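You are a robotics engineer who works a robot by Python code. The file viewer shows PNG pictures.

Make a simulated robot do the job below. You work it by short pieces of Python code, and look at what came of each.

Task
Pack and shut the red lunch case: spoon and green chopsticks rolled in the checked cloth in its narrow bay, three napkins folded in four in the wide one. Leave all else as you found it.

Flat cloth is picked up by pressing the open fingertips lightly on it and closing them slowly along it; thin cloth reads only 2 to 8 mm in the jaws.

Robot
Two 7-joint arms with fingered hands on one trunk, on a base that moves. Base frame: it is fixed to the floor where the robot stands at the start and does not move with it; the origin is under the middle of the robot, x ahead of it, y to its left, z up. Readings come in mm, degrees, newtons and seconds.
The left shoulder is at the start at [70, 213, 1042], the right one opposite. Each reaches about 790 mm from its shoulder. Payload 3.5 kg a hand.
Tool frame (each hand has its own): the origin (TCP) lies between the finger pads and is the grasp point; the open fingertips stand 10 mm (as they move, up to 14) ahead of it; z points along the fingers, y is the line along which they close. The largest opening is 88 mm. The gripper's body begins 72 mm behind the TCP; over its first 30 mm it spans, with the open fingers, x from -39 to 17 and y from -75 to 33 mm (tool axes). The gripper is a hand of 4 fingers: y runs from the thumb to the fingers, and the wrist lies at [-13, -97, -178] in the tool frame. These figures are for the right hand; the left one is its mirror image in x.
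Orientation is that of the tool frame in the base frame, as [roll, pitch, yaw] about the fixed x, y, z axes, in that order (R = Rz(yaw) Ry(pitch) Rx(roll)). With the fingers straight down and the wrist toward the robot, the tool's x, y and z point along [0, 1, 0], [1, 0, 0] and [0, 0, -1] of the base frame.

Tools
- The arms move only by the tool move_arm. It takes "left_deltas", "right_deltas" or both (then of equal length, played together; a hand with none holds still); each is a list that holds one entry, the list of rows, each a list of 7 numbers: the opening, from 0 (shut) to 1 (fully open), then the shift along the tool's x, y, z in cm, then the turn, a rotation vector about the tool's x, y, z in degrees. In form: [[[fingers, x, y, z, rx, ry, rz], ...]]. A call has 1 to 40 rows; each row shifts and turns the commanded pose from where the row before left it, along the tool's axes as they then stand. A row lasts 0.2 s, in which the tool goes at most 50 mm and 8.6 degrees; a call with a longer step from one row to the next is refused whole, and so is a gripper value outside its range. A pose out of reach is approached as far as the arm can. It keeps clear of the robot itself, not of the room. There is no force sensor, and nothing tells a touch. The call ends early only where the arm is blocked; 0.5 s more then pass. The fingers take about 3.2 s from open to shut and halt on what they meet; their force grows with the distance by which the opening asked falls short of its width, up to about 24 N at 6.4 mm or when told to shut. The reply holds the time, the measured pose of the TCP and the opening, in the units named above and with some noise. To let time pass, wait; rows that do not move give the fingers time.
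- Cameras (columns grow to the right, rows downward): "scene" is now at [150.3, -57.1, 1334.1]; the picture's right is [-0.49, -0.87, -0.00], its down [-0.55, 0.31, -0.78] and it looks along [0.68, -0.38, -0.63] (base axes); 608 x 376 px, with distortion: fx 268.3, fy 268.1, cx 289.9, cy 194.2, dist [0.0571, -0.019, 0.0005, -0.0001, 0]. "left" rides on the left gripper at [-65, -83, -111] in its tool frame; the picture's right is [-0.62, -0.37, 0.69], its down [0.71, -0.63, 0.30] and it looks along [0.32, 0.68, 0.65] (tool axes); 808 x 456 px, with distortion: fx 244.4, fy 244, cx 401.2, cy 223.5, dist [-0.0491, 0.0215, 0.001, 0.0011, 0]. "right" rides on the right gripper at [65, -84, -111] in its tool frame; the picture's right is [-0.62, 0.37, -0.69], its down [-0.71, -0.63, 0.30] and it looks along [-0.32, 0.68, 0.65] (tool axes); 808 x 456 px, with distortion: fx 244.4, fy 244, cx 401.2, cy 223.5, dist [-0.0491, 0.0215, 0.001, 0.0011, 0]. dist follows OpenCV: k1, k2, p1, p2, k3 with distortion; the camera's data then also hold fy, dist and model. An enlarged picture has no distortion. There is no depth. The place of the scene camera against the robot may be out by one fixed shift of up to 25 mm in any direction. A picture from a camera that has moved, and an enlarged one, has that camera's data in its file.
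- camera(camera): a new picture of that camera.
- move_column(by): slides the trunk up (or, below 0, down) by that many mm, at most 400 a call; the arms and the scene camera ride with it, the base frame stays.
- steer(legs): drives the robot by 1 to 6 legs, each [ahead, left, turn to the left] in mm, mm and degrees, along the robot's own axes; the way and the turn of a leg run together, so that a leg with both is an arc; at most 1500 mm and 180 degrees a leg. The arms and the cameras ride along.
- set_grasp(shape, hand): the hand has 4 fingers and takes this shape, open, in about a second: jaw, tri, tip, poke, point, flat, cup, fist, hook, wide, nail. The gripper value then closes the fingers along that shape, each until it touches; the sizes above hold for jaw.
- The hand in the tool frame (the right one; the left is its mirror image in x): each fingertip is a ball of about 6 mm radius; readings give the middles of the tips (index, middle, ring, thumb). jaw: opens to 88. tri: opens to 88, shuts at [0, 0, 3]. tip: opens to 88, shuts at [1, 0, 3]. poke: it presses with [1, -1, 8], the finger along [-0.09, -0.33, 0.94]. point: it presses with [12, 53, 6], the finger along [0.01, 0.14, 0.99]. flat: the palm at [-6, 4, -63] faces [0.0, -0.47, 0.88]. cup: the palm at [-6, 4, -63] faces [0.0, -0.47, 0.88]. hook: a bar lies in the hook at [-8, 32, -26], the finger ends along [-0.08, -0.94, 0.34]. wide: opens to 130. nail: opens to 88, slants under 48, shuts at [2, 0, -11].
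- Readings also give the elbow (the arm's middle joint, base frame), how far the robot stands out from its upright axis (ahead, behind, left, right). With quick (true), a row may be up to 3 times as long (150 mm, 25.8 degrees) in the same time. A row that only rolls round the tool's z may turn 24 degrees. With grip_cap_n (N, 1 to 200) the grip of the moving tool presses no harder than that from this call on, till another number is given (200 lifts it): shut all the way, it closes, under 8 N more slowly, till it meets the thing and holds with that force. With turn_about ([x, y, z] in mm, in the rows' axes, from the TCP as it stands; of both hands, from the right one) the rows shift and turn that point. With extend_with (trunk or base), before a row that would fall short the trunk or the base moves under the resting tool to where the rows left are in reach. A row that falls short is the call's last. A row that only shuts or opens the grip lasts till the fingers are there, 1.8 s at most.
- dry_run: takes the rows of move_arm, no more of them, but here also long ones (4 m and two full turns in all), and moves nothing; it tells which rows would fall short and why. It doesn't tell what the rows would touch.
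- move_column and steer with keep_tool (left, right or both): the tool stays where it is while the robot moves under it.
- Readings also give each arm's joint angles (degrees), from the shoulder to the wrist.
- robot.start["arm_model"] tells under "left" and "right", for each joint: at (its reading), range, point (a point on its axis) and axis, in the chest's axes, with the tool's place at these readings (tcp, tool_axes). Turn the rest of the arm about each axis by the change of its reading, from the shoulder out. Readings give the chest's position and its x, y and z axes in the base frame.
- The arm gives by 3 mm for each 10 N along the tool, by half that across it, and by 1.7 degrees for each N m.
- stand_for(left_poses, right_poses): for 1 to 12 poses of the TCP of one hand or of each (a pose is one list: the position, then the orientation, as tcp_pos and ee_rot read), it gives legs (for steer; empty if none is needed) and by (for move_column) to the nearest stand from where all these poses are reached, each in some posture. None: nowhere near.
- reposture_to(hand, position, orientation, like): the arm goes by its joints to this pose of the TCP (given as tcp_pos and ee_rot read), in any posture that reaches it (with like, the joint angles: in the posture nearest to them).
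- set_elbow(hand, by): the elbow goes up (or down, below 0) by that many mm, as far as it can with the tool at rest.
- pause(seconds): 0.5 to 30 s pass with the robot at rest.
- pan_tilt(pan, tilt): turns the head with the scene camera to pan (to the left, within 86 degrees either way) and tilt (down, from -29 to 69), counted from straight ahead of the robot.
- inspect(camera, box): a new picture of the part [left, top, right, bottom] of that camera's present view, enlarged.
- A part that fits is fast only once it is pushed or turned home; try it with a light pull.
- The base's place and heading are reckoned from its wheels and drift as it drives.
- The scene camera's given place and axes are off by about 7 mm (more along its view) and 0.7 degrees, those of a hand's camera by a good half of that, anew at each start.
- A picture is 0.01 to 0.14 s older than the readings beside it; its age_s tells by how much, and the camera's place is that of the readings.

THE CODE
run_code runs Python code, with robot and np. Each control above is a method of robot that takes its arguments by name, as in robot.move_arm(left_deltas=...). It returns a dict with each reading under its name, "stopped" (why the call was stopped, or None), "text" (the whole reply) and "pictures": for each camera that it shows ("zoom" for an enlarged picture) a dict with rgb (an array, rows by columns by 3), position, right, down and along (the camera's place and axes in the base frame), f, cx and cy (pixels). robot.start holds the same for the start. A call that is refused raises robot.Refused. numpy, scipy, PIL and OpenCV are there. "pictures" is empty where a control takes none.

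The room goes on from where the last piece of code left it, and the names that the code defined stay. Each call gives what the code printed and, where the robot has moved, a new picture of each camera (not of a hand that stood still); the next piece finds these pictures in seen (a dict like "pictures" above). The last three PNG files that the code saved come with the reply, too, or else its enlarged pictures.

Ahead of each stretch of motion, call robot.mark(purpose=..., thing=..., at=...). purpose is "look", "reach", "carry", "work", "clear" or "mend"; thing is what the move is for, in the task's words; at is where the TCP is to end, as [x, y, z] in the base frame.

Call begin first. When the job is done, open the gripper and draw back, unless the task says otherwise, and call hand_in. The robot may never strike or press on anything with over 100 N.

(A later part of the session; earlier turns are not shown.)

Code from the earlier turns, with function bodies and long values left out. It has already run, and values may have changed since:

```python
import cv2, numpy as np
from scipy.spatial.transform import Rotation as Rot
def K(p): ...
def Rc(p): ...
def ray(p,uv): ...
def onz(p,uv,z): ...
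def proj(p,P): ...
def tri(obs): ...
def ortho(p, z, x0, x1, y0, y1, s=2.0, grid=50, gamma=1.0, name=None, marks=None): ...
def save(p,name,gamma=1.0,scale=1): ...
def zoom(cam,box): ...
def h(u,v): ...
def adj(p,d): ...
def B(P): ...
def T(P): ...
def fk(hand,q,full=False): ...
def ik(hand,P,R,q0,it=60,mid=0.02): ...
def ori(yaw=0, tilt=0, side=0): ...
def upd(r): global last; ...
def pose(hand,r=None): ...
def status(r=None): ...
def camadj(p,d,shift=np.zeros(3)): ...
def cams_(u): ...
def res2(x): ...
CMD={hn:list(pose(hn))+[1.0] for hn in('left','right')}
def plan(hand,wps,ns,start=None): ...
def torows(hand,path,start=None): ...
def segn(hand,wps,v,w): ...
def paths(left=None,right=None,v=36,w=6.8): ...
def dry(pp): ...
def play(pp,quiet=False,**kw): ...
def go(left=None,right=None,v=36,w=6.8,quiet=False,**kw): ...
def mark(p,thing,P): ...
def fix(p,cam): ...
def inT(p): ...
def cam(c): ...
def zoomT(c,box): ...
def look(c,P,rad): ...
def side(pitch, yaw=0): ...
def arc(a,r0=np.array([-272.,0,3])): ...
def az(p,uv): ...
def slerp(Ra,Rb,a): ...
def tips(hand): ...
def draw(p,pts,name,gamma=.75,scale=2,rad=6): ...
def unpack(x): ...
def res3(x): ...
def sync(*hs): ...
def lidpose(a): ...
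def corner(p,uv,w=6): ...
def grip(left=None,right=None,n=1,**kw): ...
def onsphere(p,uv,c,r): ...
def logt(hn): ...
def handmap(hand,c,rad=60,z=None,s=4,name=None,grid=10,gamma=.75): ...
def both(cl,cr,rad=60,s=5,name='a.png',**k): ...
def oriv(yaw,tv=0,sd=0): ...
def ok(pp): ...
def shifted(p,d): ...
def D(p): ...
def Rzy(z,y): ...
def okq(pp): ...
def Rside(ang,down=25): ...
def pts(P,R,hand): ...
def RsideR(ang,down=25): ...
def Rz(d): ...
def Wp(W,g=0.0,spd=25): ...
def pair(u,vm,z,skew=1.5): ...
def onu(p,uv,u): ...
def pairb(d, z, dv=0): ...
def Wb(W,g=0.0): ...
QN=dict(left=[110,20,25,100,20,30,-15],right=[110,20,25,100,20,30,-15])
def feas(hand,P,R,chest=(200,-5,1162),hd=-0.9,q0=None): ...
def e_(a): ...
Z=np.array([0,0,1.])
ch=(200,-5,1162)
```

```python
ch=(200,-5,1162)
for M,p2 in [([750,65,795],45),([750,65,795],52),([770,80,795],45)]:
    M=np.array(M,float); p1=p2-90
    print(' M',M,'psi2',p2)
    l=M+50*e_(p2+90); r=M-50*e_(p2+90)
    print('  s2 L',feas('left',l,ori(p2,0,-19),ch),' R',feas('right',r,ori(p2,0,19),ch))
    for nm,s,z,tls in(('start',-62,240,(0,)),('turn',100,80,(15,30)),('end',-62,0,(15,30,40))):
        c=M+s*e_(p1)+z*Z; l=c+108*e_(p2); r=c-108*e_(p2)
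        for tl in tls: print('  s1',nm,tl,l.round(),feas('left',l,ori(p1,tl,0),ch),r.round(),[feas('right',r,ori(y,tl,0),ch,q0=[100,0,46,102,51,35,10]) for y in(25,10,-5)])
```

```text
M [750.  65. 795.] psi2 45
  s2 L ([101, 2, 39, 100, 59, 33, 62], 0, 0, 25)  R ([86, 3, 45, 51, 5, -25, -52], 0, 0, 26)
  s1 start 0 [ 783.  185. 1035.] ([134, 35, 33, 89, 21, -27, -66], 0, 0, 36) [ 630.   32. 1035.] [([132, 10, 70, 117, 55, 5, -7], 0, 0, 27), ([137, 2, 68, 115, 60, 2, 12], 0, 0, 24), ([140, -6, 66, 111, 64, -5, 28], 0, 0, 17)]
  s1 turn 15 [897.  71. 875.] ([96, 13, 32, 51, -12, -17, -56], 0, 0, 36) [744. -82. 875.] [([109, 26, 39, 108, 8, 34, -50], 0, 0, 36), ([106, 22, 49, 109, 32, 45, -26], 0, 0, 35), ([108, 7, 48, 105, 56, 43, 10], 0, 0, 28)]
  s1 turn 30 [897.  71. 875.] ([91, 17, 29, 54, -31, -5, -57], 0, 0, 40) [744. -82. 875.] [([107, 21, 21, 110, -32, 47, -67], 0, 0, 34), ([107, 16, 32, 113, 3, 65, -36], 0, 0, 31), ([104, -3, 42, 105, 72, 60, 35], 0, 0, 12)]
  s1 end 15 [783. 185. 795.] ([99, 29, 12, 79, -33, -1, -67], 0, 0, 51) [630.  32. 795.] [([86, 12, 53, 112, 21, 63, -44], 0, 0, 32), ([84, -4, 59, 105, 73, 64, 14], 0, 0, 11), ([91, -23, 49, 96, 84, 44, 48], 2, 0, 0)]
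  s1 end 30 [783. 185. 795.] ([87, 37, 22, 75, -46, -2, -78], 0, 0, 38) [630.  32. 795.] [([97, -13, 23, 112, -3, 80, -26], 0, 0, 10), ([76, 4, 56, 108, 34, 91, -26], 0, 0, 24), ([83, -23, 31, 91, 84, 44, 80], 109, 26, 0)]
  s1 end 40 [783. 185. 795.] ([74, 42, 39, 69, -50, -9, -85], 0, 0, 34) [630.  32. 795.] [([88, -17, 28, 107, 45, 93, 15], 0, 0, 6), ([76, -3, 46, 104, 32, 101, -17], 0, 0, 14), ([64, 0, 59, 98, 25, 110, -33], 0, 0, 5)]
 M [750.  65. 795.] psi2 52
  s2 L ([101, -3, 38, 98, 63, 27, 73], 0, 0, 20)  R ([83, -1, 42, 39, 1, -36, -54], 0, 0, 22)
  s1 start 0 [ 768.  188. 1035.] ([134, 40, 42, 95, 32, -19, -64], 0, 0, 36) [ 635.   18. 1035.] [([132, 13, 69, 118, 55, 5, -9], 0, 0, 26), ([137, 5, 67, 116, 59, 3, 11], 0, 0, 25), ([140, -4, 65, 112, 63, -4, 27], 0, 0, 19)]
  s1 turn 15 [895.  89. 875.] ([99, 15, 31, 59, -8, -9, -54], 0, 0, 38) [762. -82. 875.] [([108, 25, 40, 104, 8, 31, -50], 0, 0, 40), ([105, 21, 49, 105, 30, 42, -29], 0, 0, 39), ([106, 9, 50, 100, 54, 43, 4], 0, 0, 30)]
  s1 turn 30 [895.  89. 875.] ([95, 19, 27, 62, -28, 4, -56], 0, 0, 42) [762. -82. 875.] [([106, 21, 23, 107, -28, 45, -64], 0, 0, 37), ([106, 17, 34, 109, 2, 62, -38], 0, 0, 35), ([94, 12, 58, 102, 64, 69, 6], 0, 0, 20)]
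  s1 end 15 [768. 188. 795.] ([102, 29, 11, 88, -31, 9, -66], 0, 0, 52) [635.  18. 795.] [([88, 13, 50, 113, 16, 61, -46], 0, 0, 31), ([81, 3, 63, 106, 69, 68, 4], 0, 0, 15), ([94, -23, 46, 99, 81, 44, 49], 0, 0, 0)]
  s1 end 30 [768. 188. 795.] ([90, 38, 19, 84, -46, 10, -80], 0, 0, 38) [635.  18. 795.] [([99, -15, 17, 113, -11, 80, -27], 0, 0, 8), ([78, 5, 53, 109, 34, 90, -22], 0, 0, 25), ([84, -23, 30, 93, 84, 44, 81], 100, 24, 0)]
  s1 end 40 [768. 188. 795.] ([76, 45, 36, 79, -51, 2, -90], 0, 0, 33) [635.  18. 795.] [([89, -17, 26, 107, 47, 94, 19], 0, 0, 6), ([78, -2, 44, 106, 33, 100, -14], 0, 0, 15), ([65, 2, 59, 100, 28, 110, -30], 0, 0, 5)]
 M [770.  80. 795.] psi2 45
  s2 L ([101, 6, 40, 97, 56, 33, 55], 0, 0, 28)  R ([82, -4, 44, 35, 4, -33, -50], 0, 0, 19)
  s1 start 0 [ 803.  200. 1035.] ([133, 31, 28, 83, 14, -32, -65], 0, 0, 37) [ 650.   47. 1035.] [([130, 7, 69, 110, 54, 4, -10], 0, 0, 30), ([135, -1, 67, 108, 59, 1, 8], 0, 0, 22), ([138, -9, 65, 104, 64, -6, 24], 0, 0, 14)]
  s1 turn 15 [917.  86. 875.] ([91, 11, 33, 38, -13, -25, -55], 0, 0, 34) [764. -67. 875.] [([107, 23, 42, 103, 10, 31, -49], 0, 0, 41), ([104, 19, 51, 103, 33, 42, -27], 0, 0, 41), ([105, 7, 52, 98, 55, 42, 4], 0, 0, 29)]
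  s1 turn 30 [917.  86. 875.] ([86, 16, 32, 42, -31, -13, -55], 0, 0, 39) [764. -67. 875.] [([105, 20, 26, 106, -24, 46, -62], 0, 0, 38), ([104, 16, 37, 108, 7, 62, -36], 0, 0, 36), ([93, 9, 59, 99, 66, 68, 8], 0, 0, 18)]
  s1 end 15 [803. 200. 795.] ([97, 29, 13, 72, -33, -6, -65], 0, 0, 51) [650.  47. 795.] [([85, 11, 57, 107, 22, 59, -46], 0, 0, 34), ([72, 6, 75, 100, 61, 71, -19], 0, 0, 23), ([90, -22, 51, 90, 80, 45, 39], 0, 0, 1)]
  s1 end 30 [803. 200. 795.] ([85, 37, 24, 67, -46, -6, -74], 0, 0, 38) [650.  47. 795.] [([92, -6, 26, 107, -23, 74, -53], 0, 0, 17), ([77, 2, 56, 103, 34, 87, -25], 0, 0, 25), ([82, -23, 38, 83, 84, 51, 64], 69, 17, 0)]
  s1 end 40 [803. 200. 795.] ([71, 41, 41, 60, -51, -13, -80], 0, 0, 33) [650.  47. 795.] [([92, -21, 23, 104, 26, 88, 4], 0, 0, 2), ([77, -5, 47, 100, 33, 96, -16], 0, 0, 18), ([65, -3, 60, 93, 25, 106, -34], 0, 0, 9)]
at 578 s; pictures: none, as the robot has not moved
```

```python
mark('reach','yellow napkin',[870,110,800])
pp=paths(left=[([790,-20,935],ori(-8,12,0),0.4),([825,140,890],ori(-15,20,0),0.45)])
if ok(pp):
    play(pp); status()
    ps=look('scene',[925,25,800],105); save(ps,'s.png',0.8,2)
    pl=look('left',[915,40,800],95); save(pl,'l.png',0.8,1.5)
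```

```text
left at [823.8 140.7 889.9] err [-1.2  0.7 -0.1] 0.3 deg w 37.8
left [823.8 140.7 889.9] z [0.33, -0.08, -0.94] y [0.91, -0.25, 0.34] w 37.8 jaw q [79.0, 46.0, 85.0, 97.0, 22.0, 35.0, -78.0] elb [ 491.  398. 1116.]
right [ 770.5 -381.7  927.9] z [0.09, 0.0, -1.0] y [1.0, -0.02, 0.09] w 31.2 jaw q [126.0, 56.0, 32.0, 96.0, 27.0, 8.0, -53.0] elb [ 416. -457. 1248.]
t 580.7 stopped None chest [ 199.    -4.7 1162.5] base [187.0, -52.8, -15.2]
at 581 s; pictures: scene, left, s.png, l.png
```

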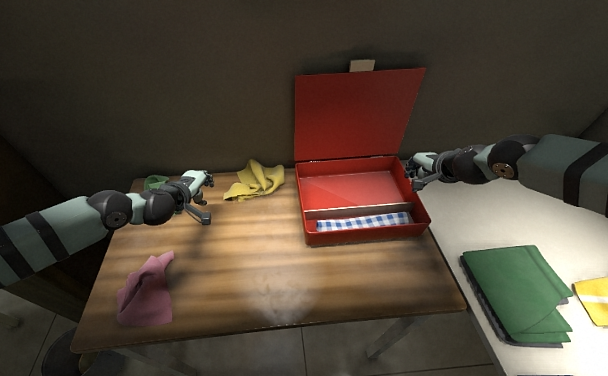

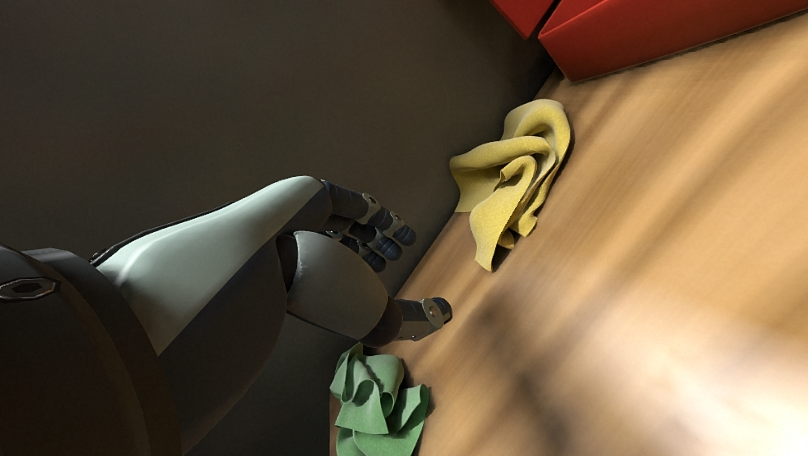

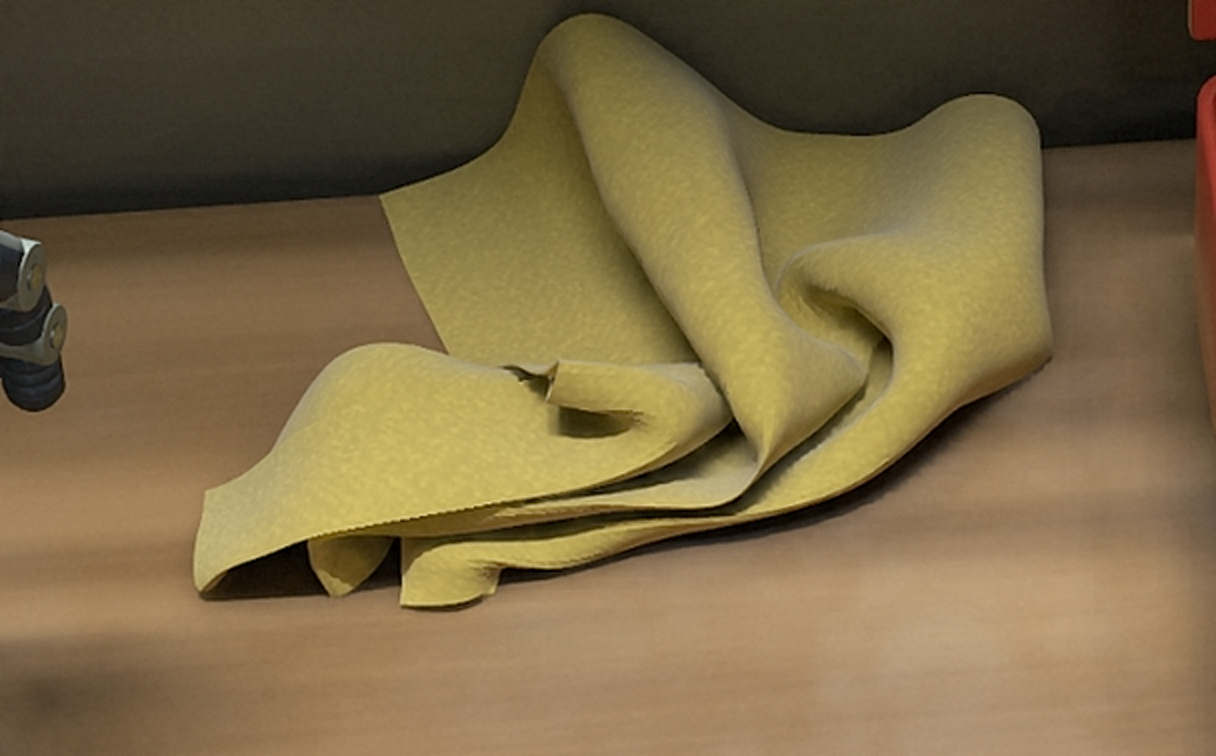

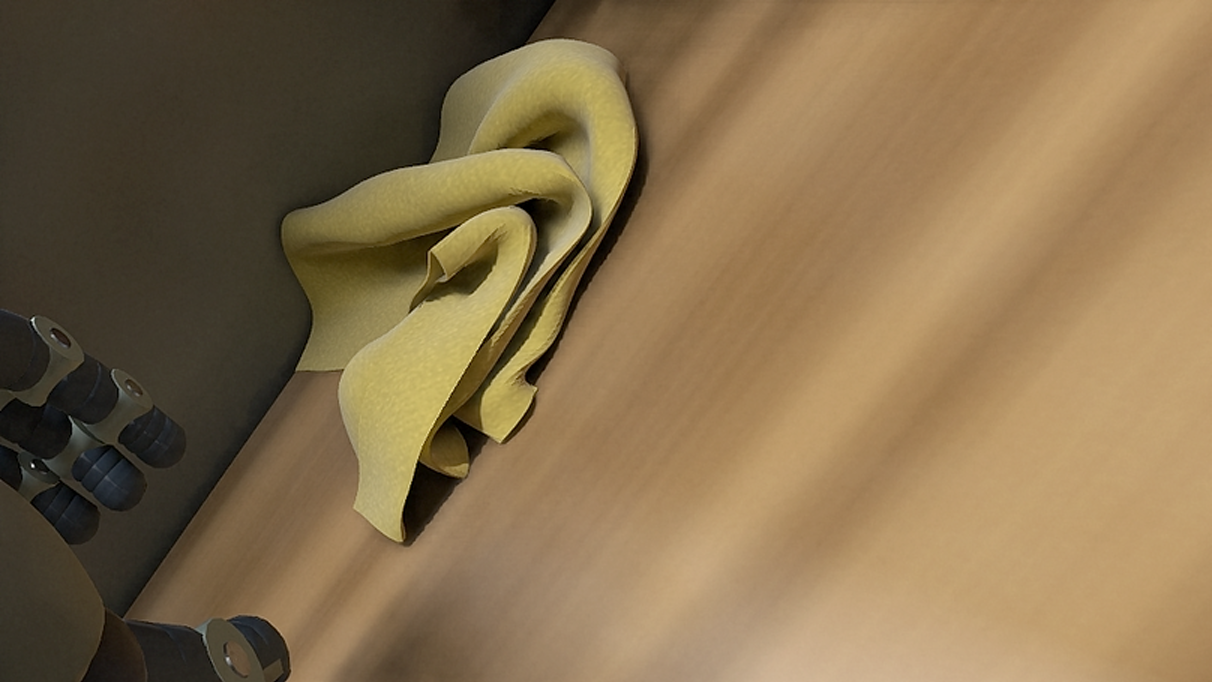

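```python
for nm,a,b in [('far corner',(380,195),(296,371)),('left far',(205,490),(353,507)),('left near',(200,593),(402,543)),('mid tip',(335,597),(465,477)),('low corner',(400,605),(502,443)),('low c2',(492,593),(537,388)),('top pt',(558,360),(428,252)),('top pt2',(547,402),(443,281))]:
    print(nm,tri([(ps,h(*a)),(pl,np.array(b)/1.5)]))
ps2=look('scene',[885,85,795],40); save(ps2,'s.png',0.7,2)
pl2=look('left',[885,85,795],35); save(pl2,'l.png',0.7,1.5)
```

```text
far corner (array([999.5,  83.1, 783.6]), [2.9, 2.9])
left far (array([905.9, 119. , 787.9]), [2.6, 2.6])
left near (array([879.5, 119.1, 784.7]), [2.8, 2.8])
mid tip (array([881.4,  90. , 777.4]), [2.6, 2.6])
low corner (array([876.6,  74.9, 778.4]), [2.3, 2.3])
low c2 (array([877.2,  54.3, 779.4]), [2.4, 2.4])
top pt (array([904.5,  34.9, 824.9]), [2.6, 2.6])
top pt2 (array([903. ,  38.8, 813.8]), [3.1, 3.1])
at 581 s; pictures: s.png, l.png
```

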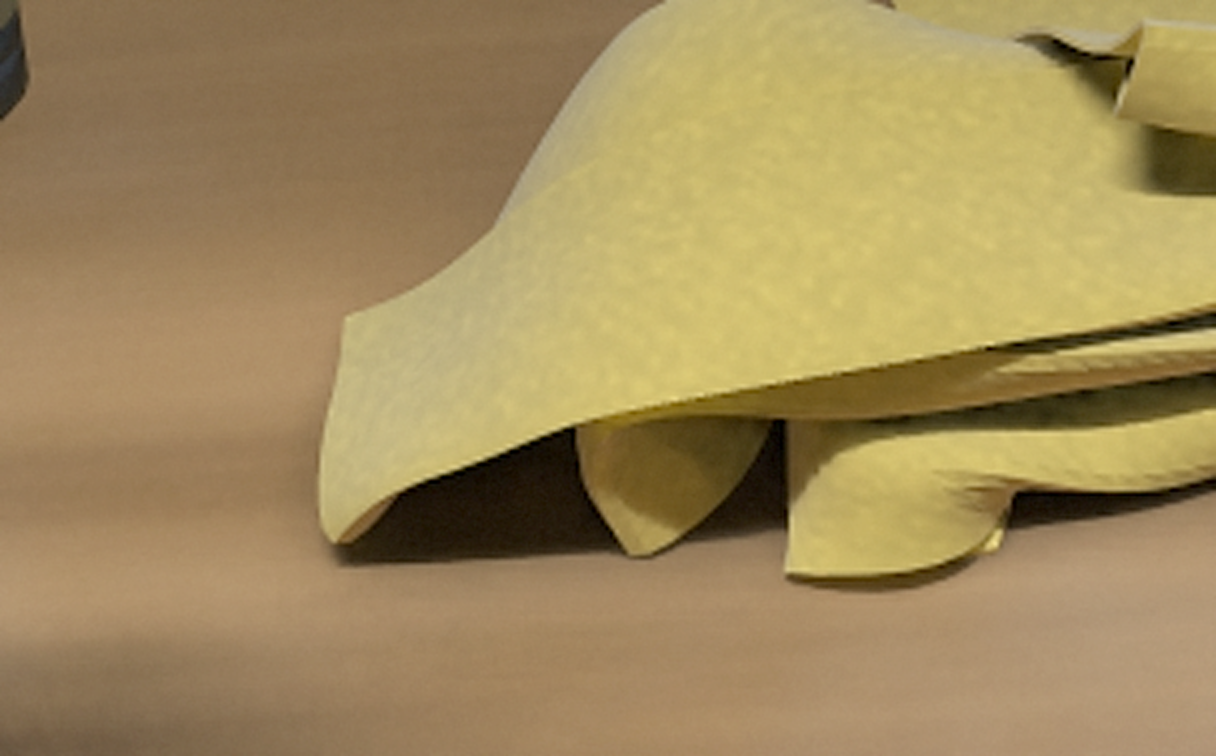

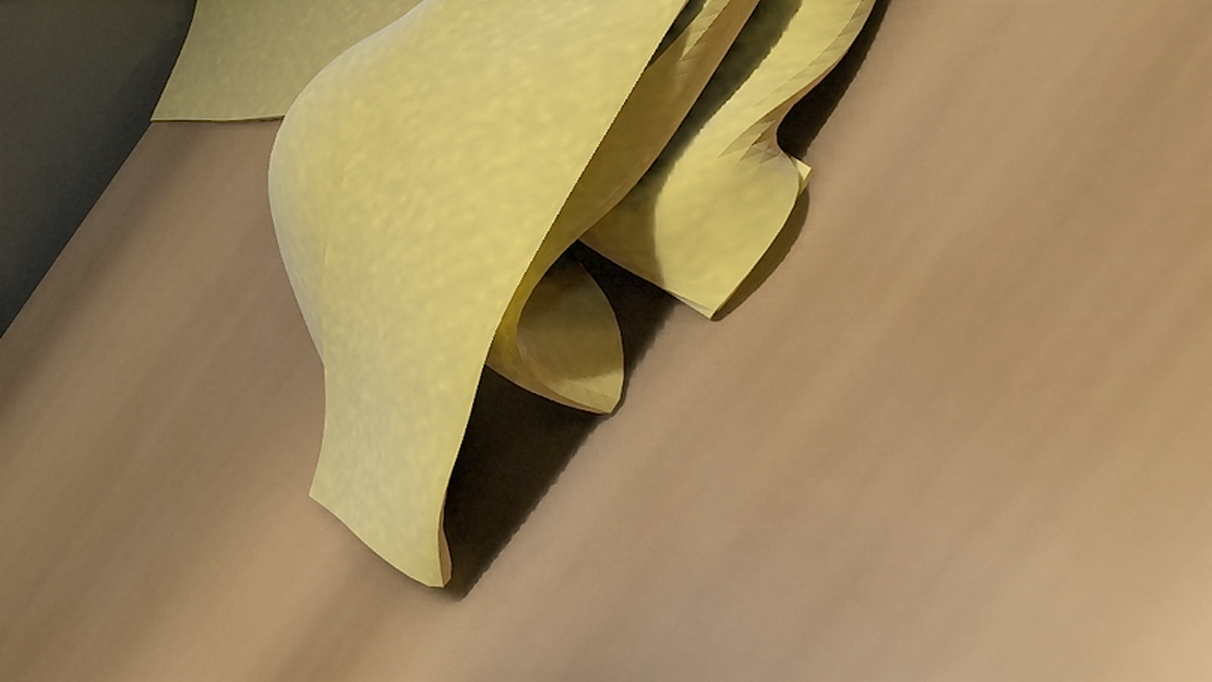

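```python
for uv in [(310,494),(443,586),(612,412),(712,318)]:
    print(uv,[onz(pl2,np.array(uv)/1.5,z) for z in (783,790)])
Ry1=ori(-5,16,0)
pp=paths(left=[([878,112,835],Ry1,0.5,22),([890,107,800],Ry1,0.5,12)])
if ok(pp):
    mark('reach','yellow napkin',[890,107,798])
    play(pp); status(); print(tips('left'))
    ps=look('scene',[890,95,795],60); save(ps,'s.png',0.8,1.5)
    pl=look('left',[890,95,795],50); save(pl,'l.png',0.7,1.5)
```

```text
(310, 494) [array([913.7, 121.5, 783. ]), array([905.5, 121. , 790. ])]
(443, 586) [array([884.6, 120.6, 783. ]), array([877.6, 120.2, 790. ])]
(612, 412) [array([879.2,  91.7, 783. ]), array([872.4,  92.4, 790. ])]
(712, 318) [array([875.4,  76.5, 783. ]), array([868.8,  77.8, 790. ])]
left at [889.1 107.  800.1] err [-0.9  0.   0.1] 0.4 deg w 42.9
left [889.1 107.  800.1] z [0.27, -0.02, -0.96] y [0.96, -0.08, 0.27] w 42.9 jaw q [72.0, 24.0, 83.0, 63.0, 19.0, 33.0, -75.0] elb [ 537.  295. 1071.]
right [ 770.4 -382.2  927.6] z [0.09, 0.0, -1.0] y [1.0, -0.02, 0.09] w 31.2 jaw q [127.0, 56.0, 32.0, 96.0, 28.0, 8.0, -53.0] elb [ 415. -457. 1248.]
t 583.2 stopped None chest [ 199.3   -5.3 1161.8] base [187.0, -52.8, -15.2]
[[916.8  99.2 803.1]
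 [916.9 114.6 805.2]
 [917.8 126.9 807.2]
 [861.6 109.2 789. ]]
at 583 s; pictures: scene, left, s.png, l.png
```

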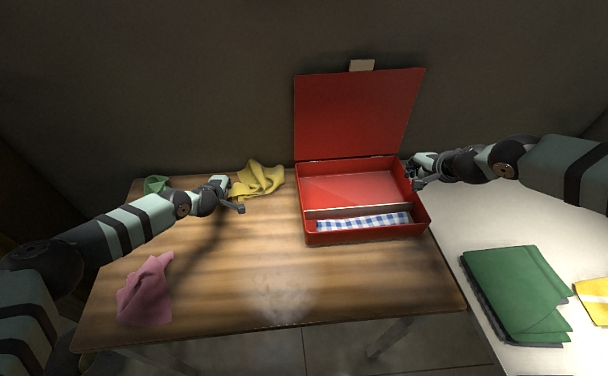

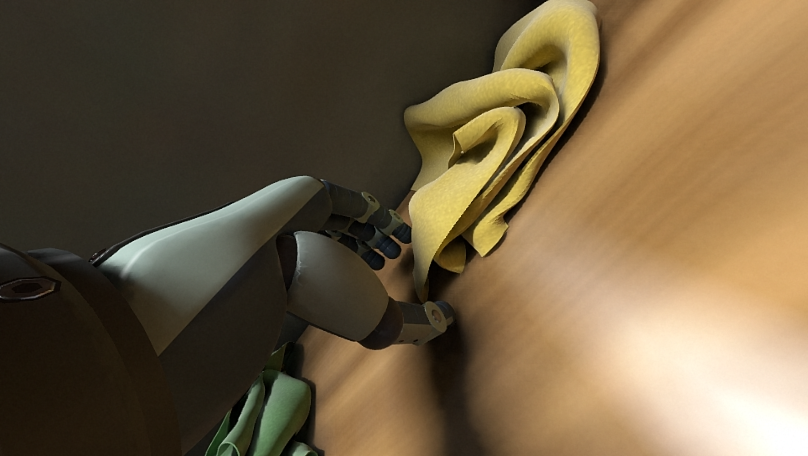

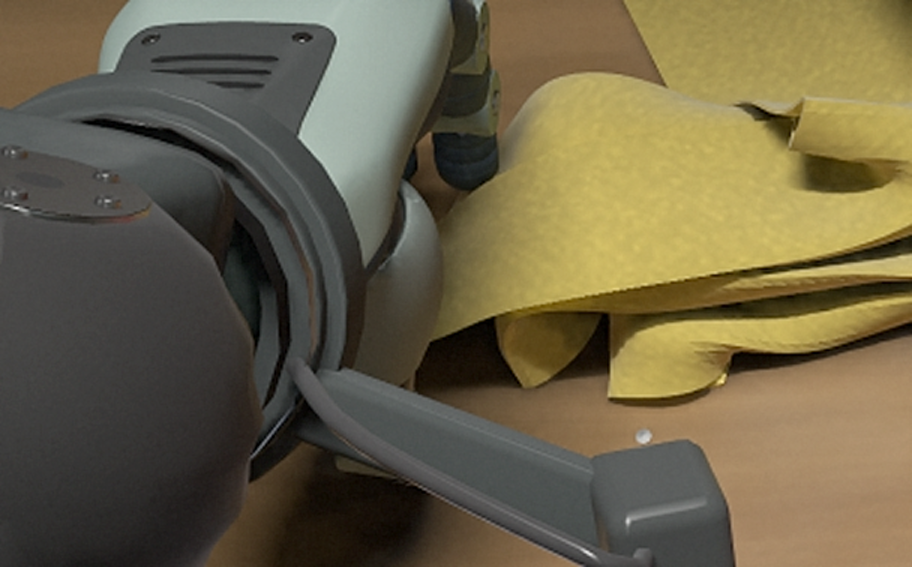

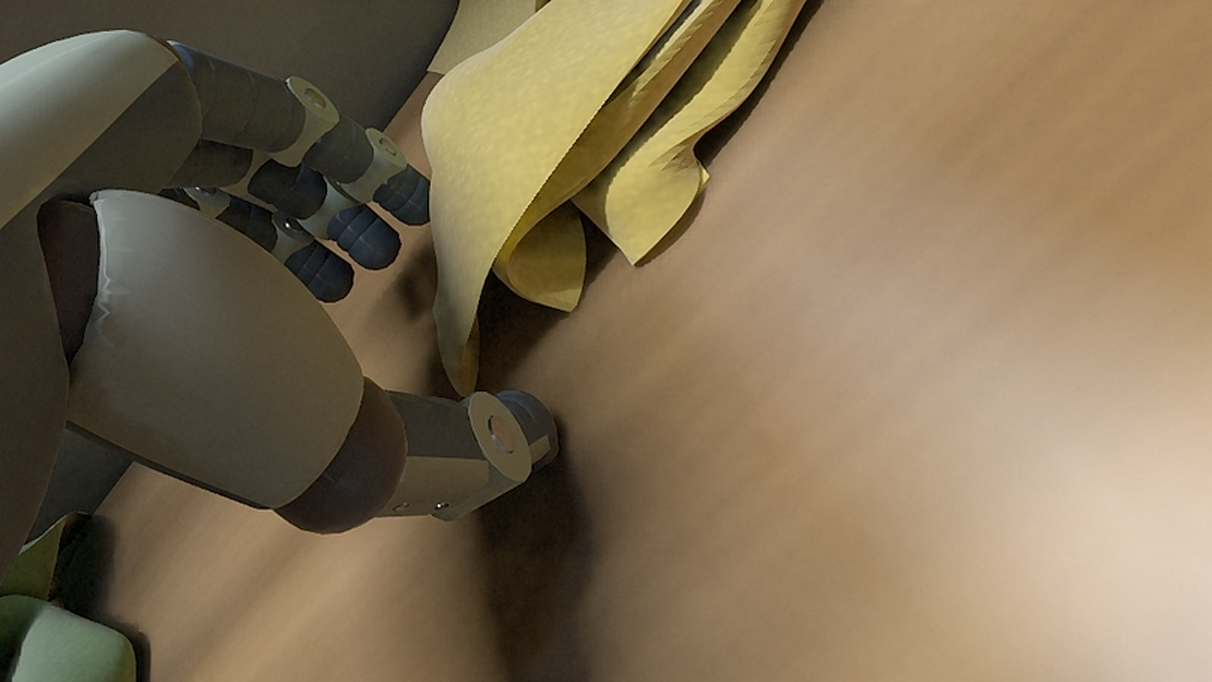

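```python
go(left=[([892,107,794],ori(-5,12,0),0.0,36,9),(None,None,0.0,36,2)],grip_cap_n=10)
mark('carry','yellow napkin',[700,100,1120])
go(left=[([875,110,850],ori(-5,12,0),0.0,20)])
pl=cam('left'); save(pl,'l.png',0.7,1.5)
```

```text
left at [891.3 106.2 794.5] err [-0.7 -0.8  0.5] 0.2 deg w 11.3
left at [874.2 109.6 850.5] err [-0.8 -0.4  0.5] 0.2 deg w 8.2
at 587 s; pictures: scene, left, l.png
```

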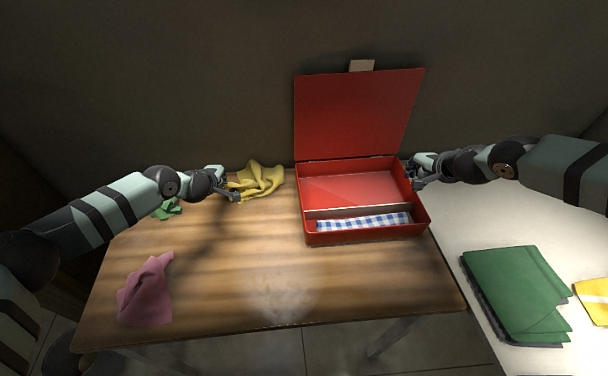

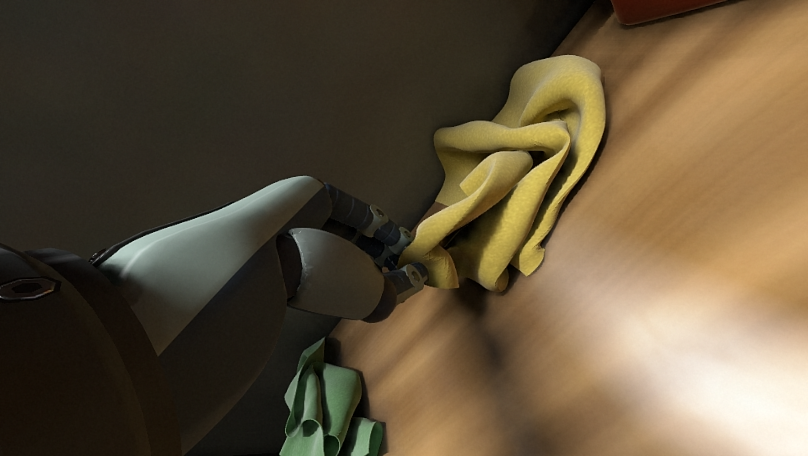

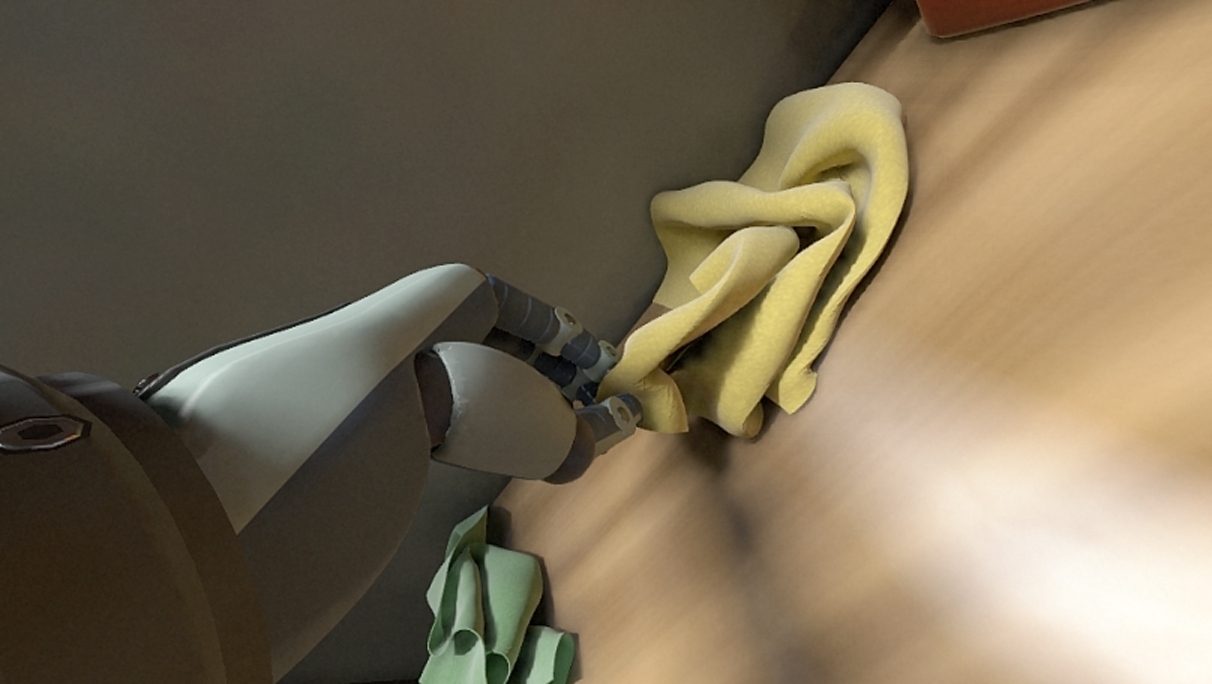

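```python
pp=paths(left=[([820,95,1010],ori(-5,8,0),0.0,34),([705,105,1125],ori(-5,0,0),0.0,30)],right=[([700,-260,945],Rot.from_matrix(CMD['right'][1]).as_matrix()@Rot.from_rotvec(.5*Rot.from_matrix(CMD['right'][1].T@RsideR(-20,25)).as_rotvec()).as_matrix(),0.4),([640,-95,925],RsideR(-20,25),0.45)])
if ok(pp):
    play(pp); status()
    ps=look('scene',[700,90,950],190); save(ps,'s.png',0.8,2)
    pr=cam('right'); save(pr,'r.png',0.7,1.5)
```

```text
left at [ 703.9  104.  1125.8] err [-1.1 -1.   0.8] 0.3 deg w 6.2
right at [638.8 -94.1 924.7] err [-1.2  0.9 -0.3] 0.4 deg w 37.8
left [ 703.9  104.  1125.8] z [-0.0, 0.0, -1.0] y [1.0, -0.09, -0.0] w 6.2 jaw q [131.0, 31.0, 81.0, 106.0, 80.0, -2.0, -19.0] elb [ 475.  334. 1333.]
right [638.8 -94.1 924.7] z [0.31, 0.85, -0.42] y [0.94, -0.35, -0.0] w 37.8 jaw q [86.0, 56.0, 40.0, 133.0, -45.0, 38.0, -46.0] elb [ 437. -454. 1127.]
t 589.7 stopped None chest [ 198.2   -4.9 1162.8] base [187.0, -52.8, -15.2]
at 592 s; pictures: scene, right, left, s.png, r.png
```

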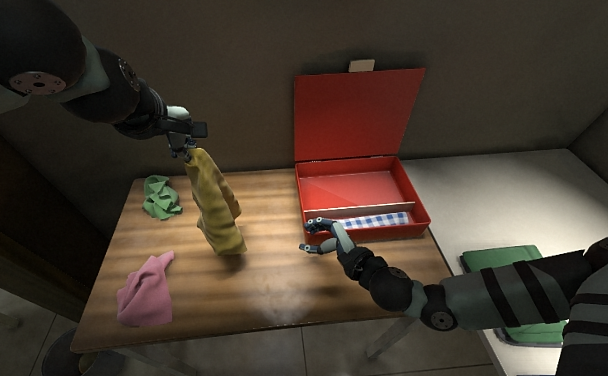

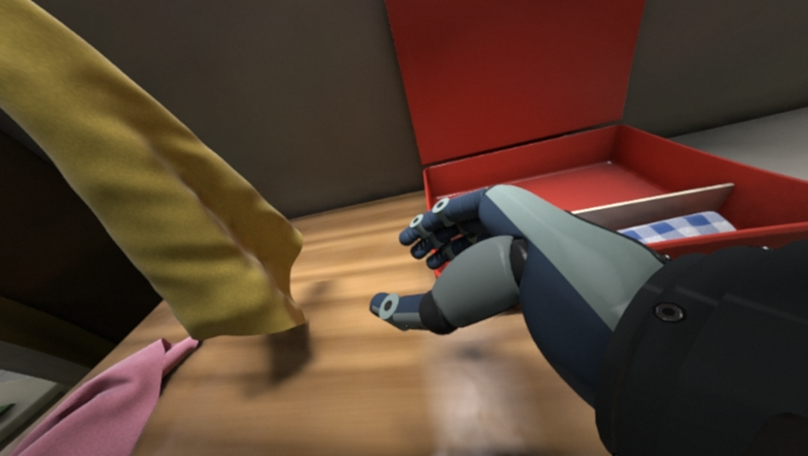

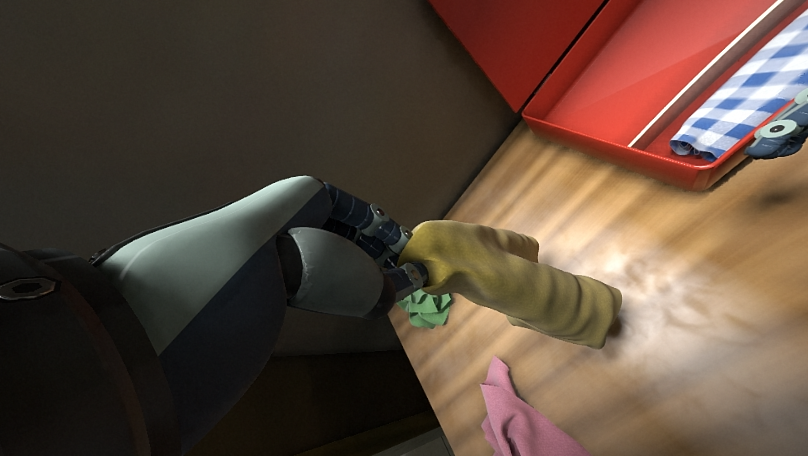

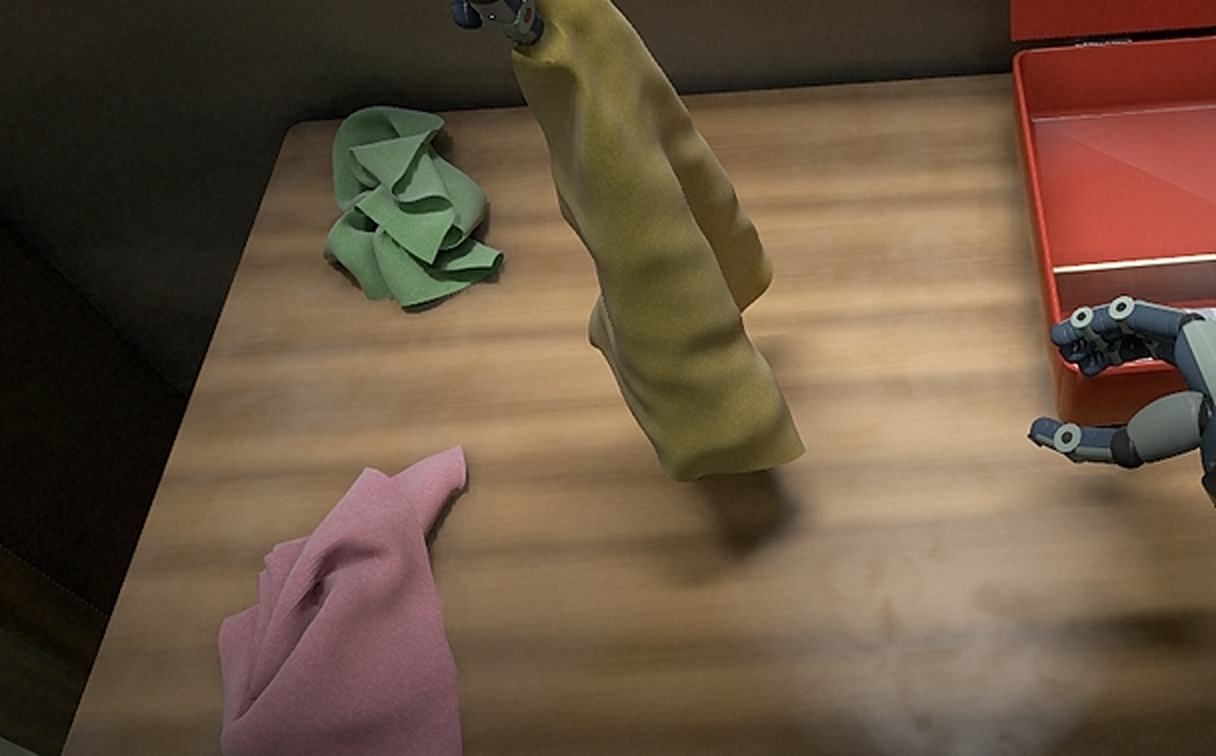

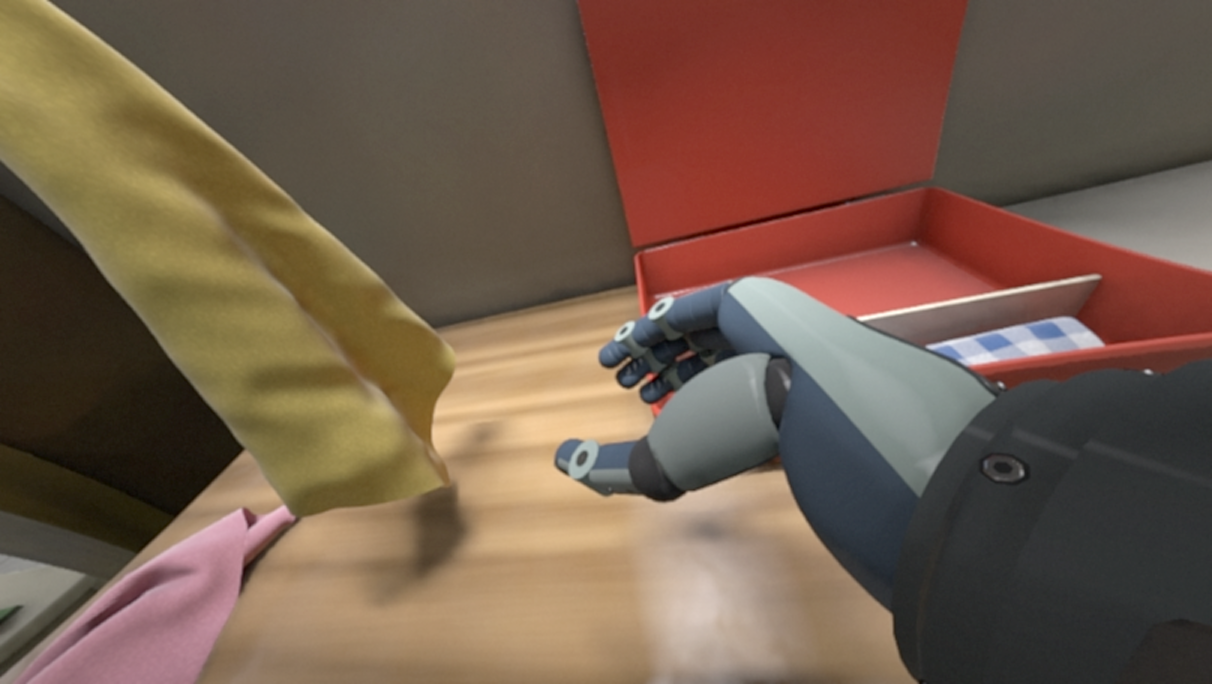

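```python
pl=cam('left')
for nm,a,b,c in [('bot right',(805,452),(448,484),(621,292)),('bot left',(680,478),(298,516),(603,347)),('far right',(773,272),(456,362),(538,247))]:
    print(nm,tri([(ps,h(*a)),(pr,np.array(b)/1.5)]),tri([(ps,h(*a)),(pr,np.array(b)/1.5),(pl,c)]))
print('left bump',tri([(ps,h(592,340)),(pl,(511,322))]))
p=zoomT('left',[400,190,650,360]); save(p,'l.png',0.7,1.5)
p=zoomT('left',[650,90,785,190]); save(p,'l2.png',0.7,1.5)
p=look('scene',[700,90,930],110); save(p,'s.png',0.7,2)
```

```text
bot right (array([659.2,  31.7, 851.4]), [0.0, 0.0]) (array([665.3,  36.7, 843.1]), [4.2, 2.1, 3.0])
bot left (array([625.5,  87.2, 893.5]), [3.1, 3.1]) (array([632.6,  93.7, 886. ]), [4.7, 6.7, 5.9])
far right (array([755.6,  46.5, 880.2]), [1.9, 1.9]) (array([760.6,  51.2, 875.2]), [4.8, 1.1, 3.9])
left bump (array([712.1, 143.1, 896.1]), [5.7, 5.7])
at 595 s; pictures: l.png, l2.png, s.png
```

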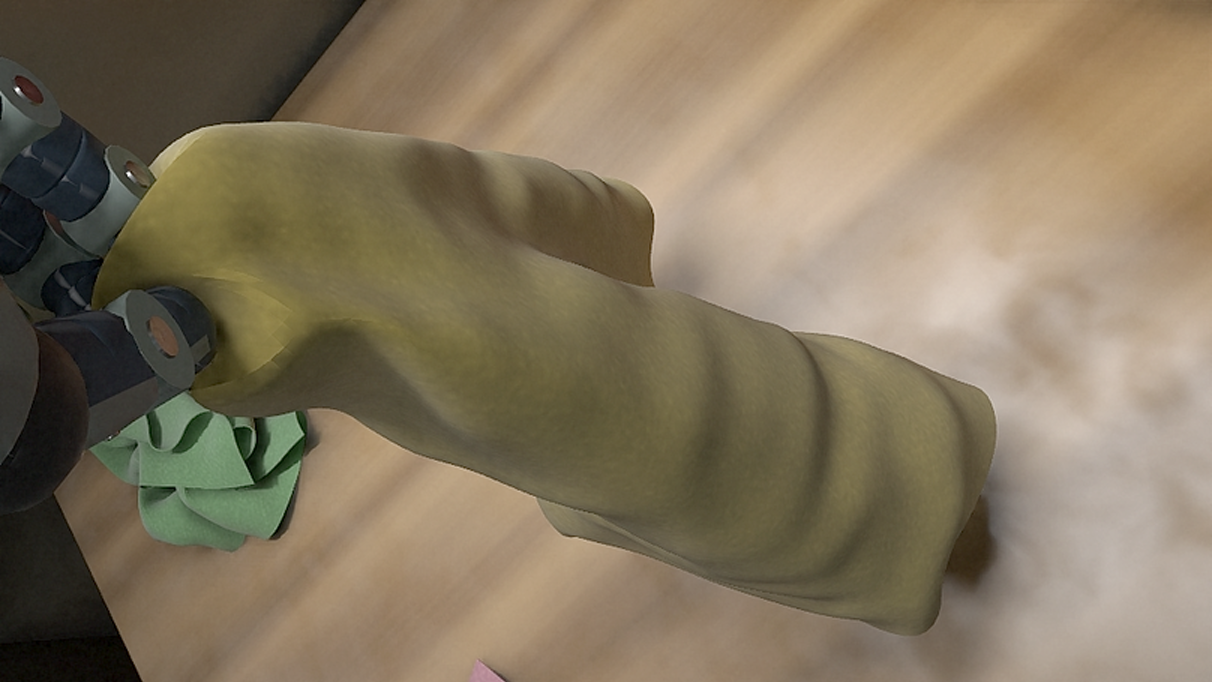

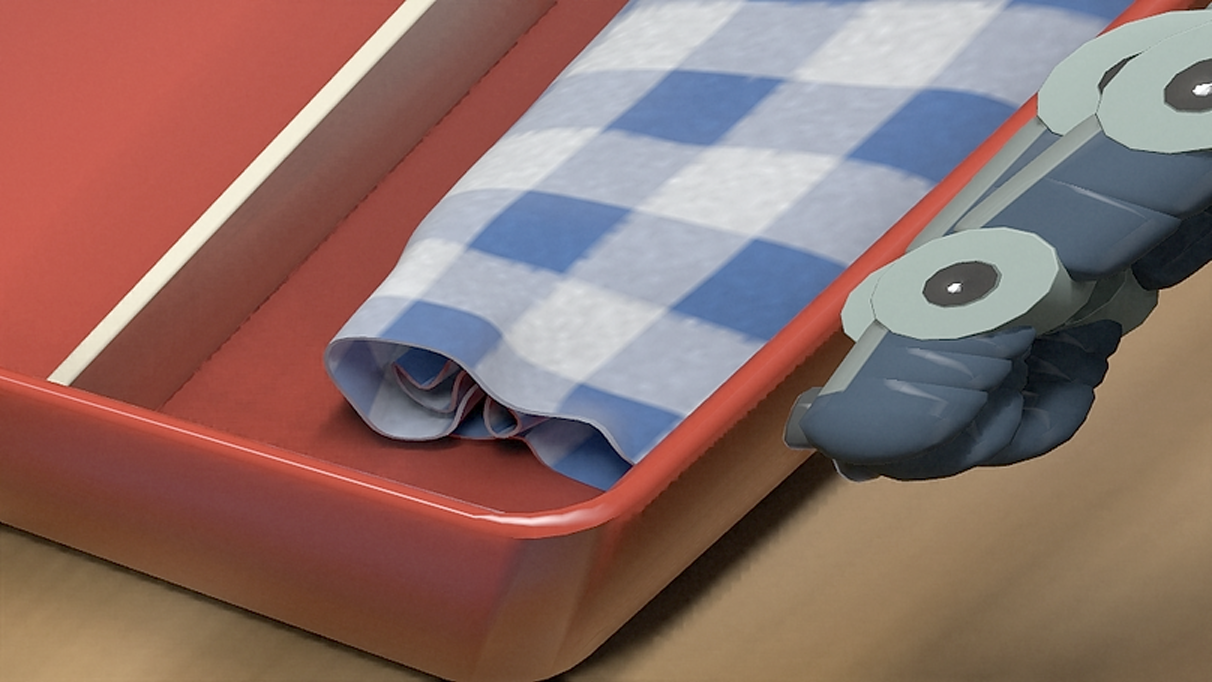

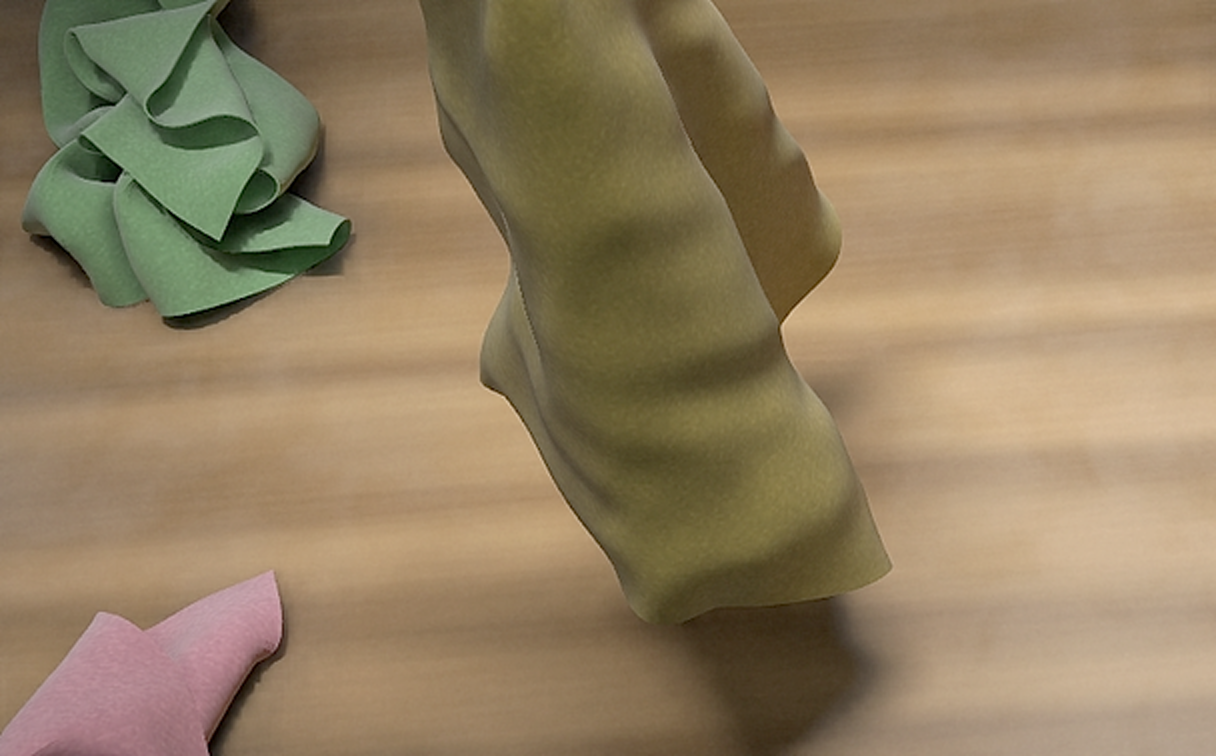

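```python
for P in ([690,100,1140],[660,90,1140]):
    for yw in (-100,-125,-145):
        pp=paths(left=[(P,ori(yw/2,0,0),0.0),(P,ori(yw,0,0),0.0)])
        print(P,yw,okq(pp),feas('left',P,ori(yw,0,0),q0=[131,31,81,106,80,-2,-90]))
```

```text
[690, 100, 1140] -100 True ([137, 29, 51, 82, 35, -66, -106], 0, 0, 33)
[690, 100, 1140] -125 True ([136, 19, 33, 72, -7, -86, -99], 0, 0, 29)
[690, 100, 1140] -145 True ([129, 14, 35, 61, -23, -101, -99], 0, 0, 14)
[660, 90, 1140] -100 True ([137, 33, 58, 90, 42, -60, -106], 0, 0, 33)
[660, 90, 1140] -125 True ([141, 21, 37, 82, 5, -81, -106], 0, 0, 29)
[660, 90, 1140] -145 True ([135, 16, 33, 72, -26, -95, -96], 0, 0, 20)
at 595 s; pictures: scene
```

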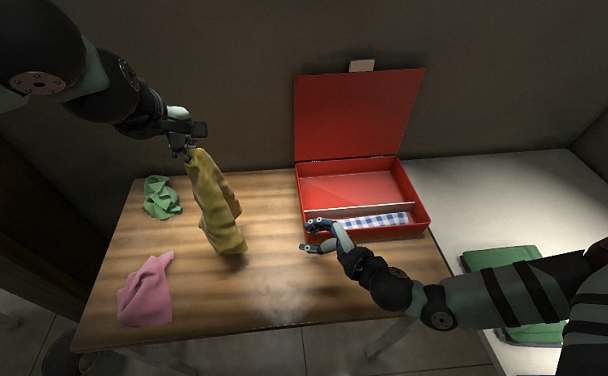

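```python
mark('work','yellow napkin',[680,90,1145])
go(left=[([692,98,1136],ori(-65,0,0),0.0),([680,90,1145],ori(-125,0,0),0.0),(None,None,0.0,36,3)],w=7.5)
status()
ps=look('scene',[700,70,900],130); save(ps,'s.png',0.7,2)
pr=cam('right'); save(pr,'r.png',0.7,1.5)
pl=cam('left'); save(pl,'l.png',0.7,1.5)
```

```text
left at [ 679.7   88.5 1145.3] err [-0.3 -1.5  0.3] 0.2 deg w 6.2
left [ 679.7   88.5 1145.3] z [-0.0, 0.0, -1.0] y [-0.57, -0.82, 0.0] w 6.2 jaw q [136.0, 17.0, 45.0, 70.0, 40.0, -86.0, -134.0] elb [ 483.  271. 1356.]
right [639.3 -94.3 924.7] z [0.31, 0.85, -0.42] y [0.94, -0.34, -0.0] w 37.8 jaw q [86.0, 56.0, 40.0, 133.0, -45.0, 38.0, -46.0] elb [ 437. -454. 1127.]
t 599.0 stopped None chest [ 198.9   -5.  1162. ] base [187.0, -52.8, -15.2]
at 602 s; pictures: scene, left, s.png, r.png, l.png
```

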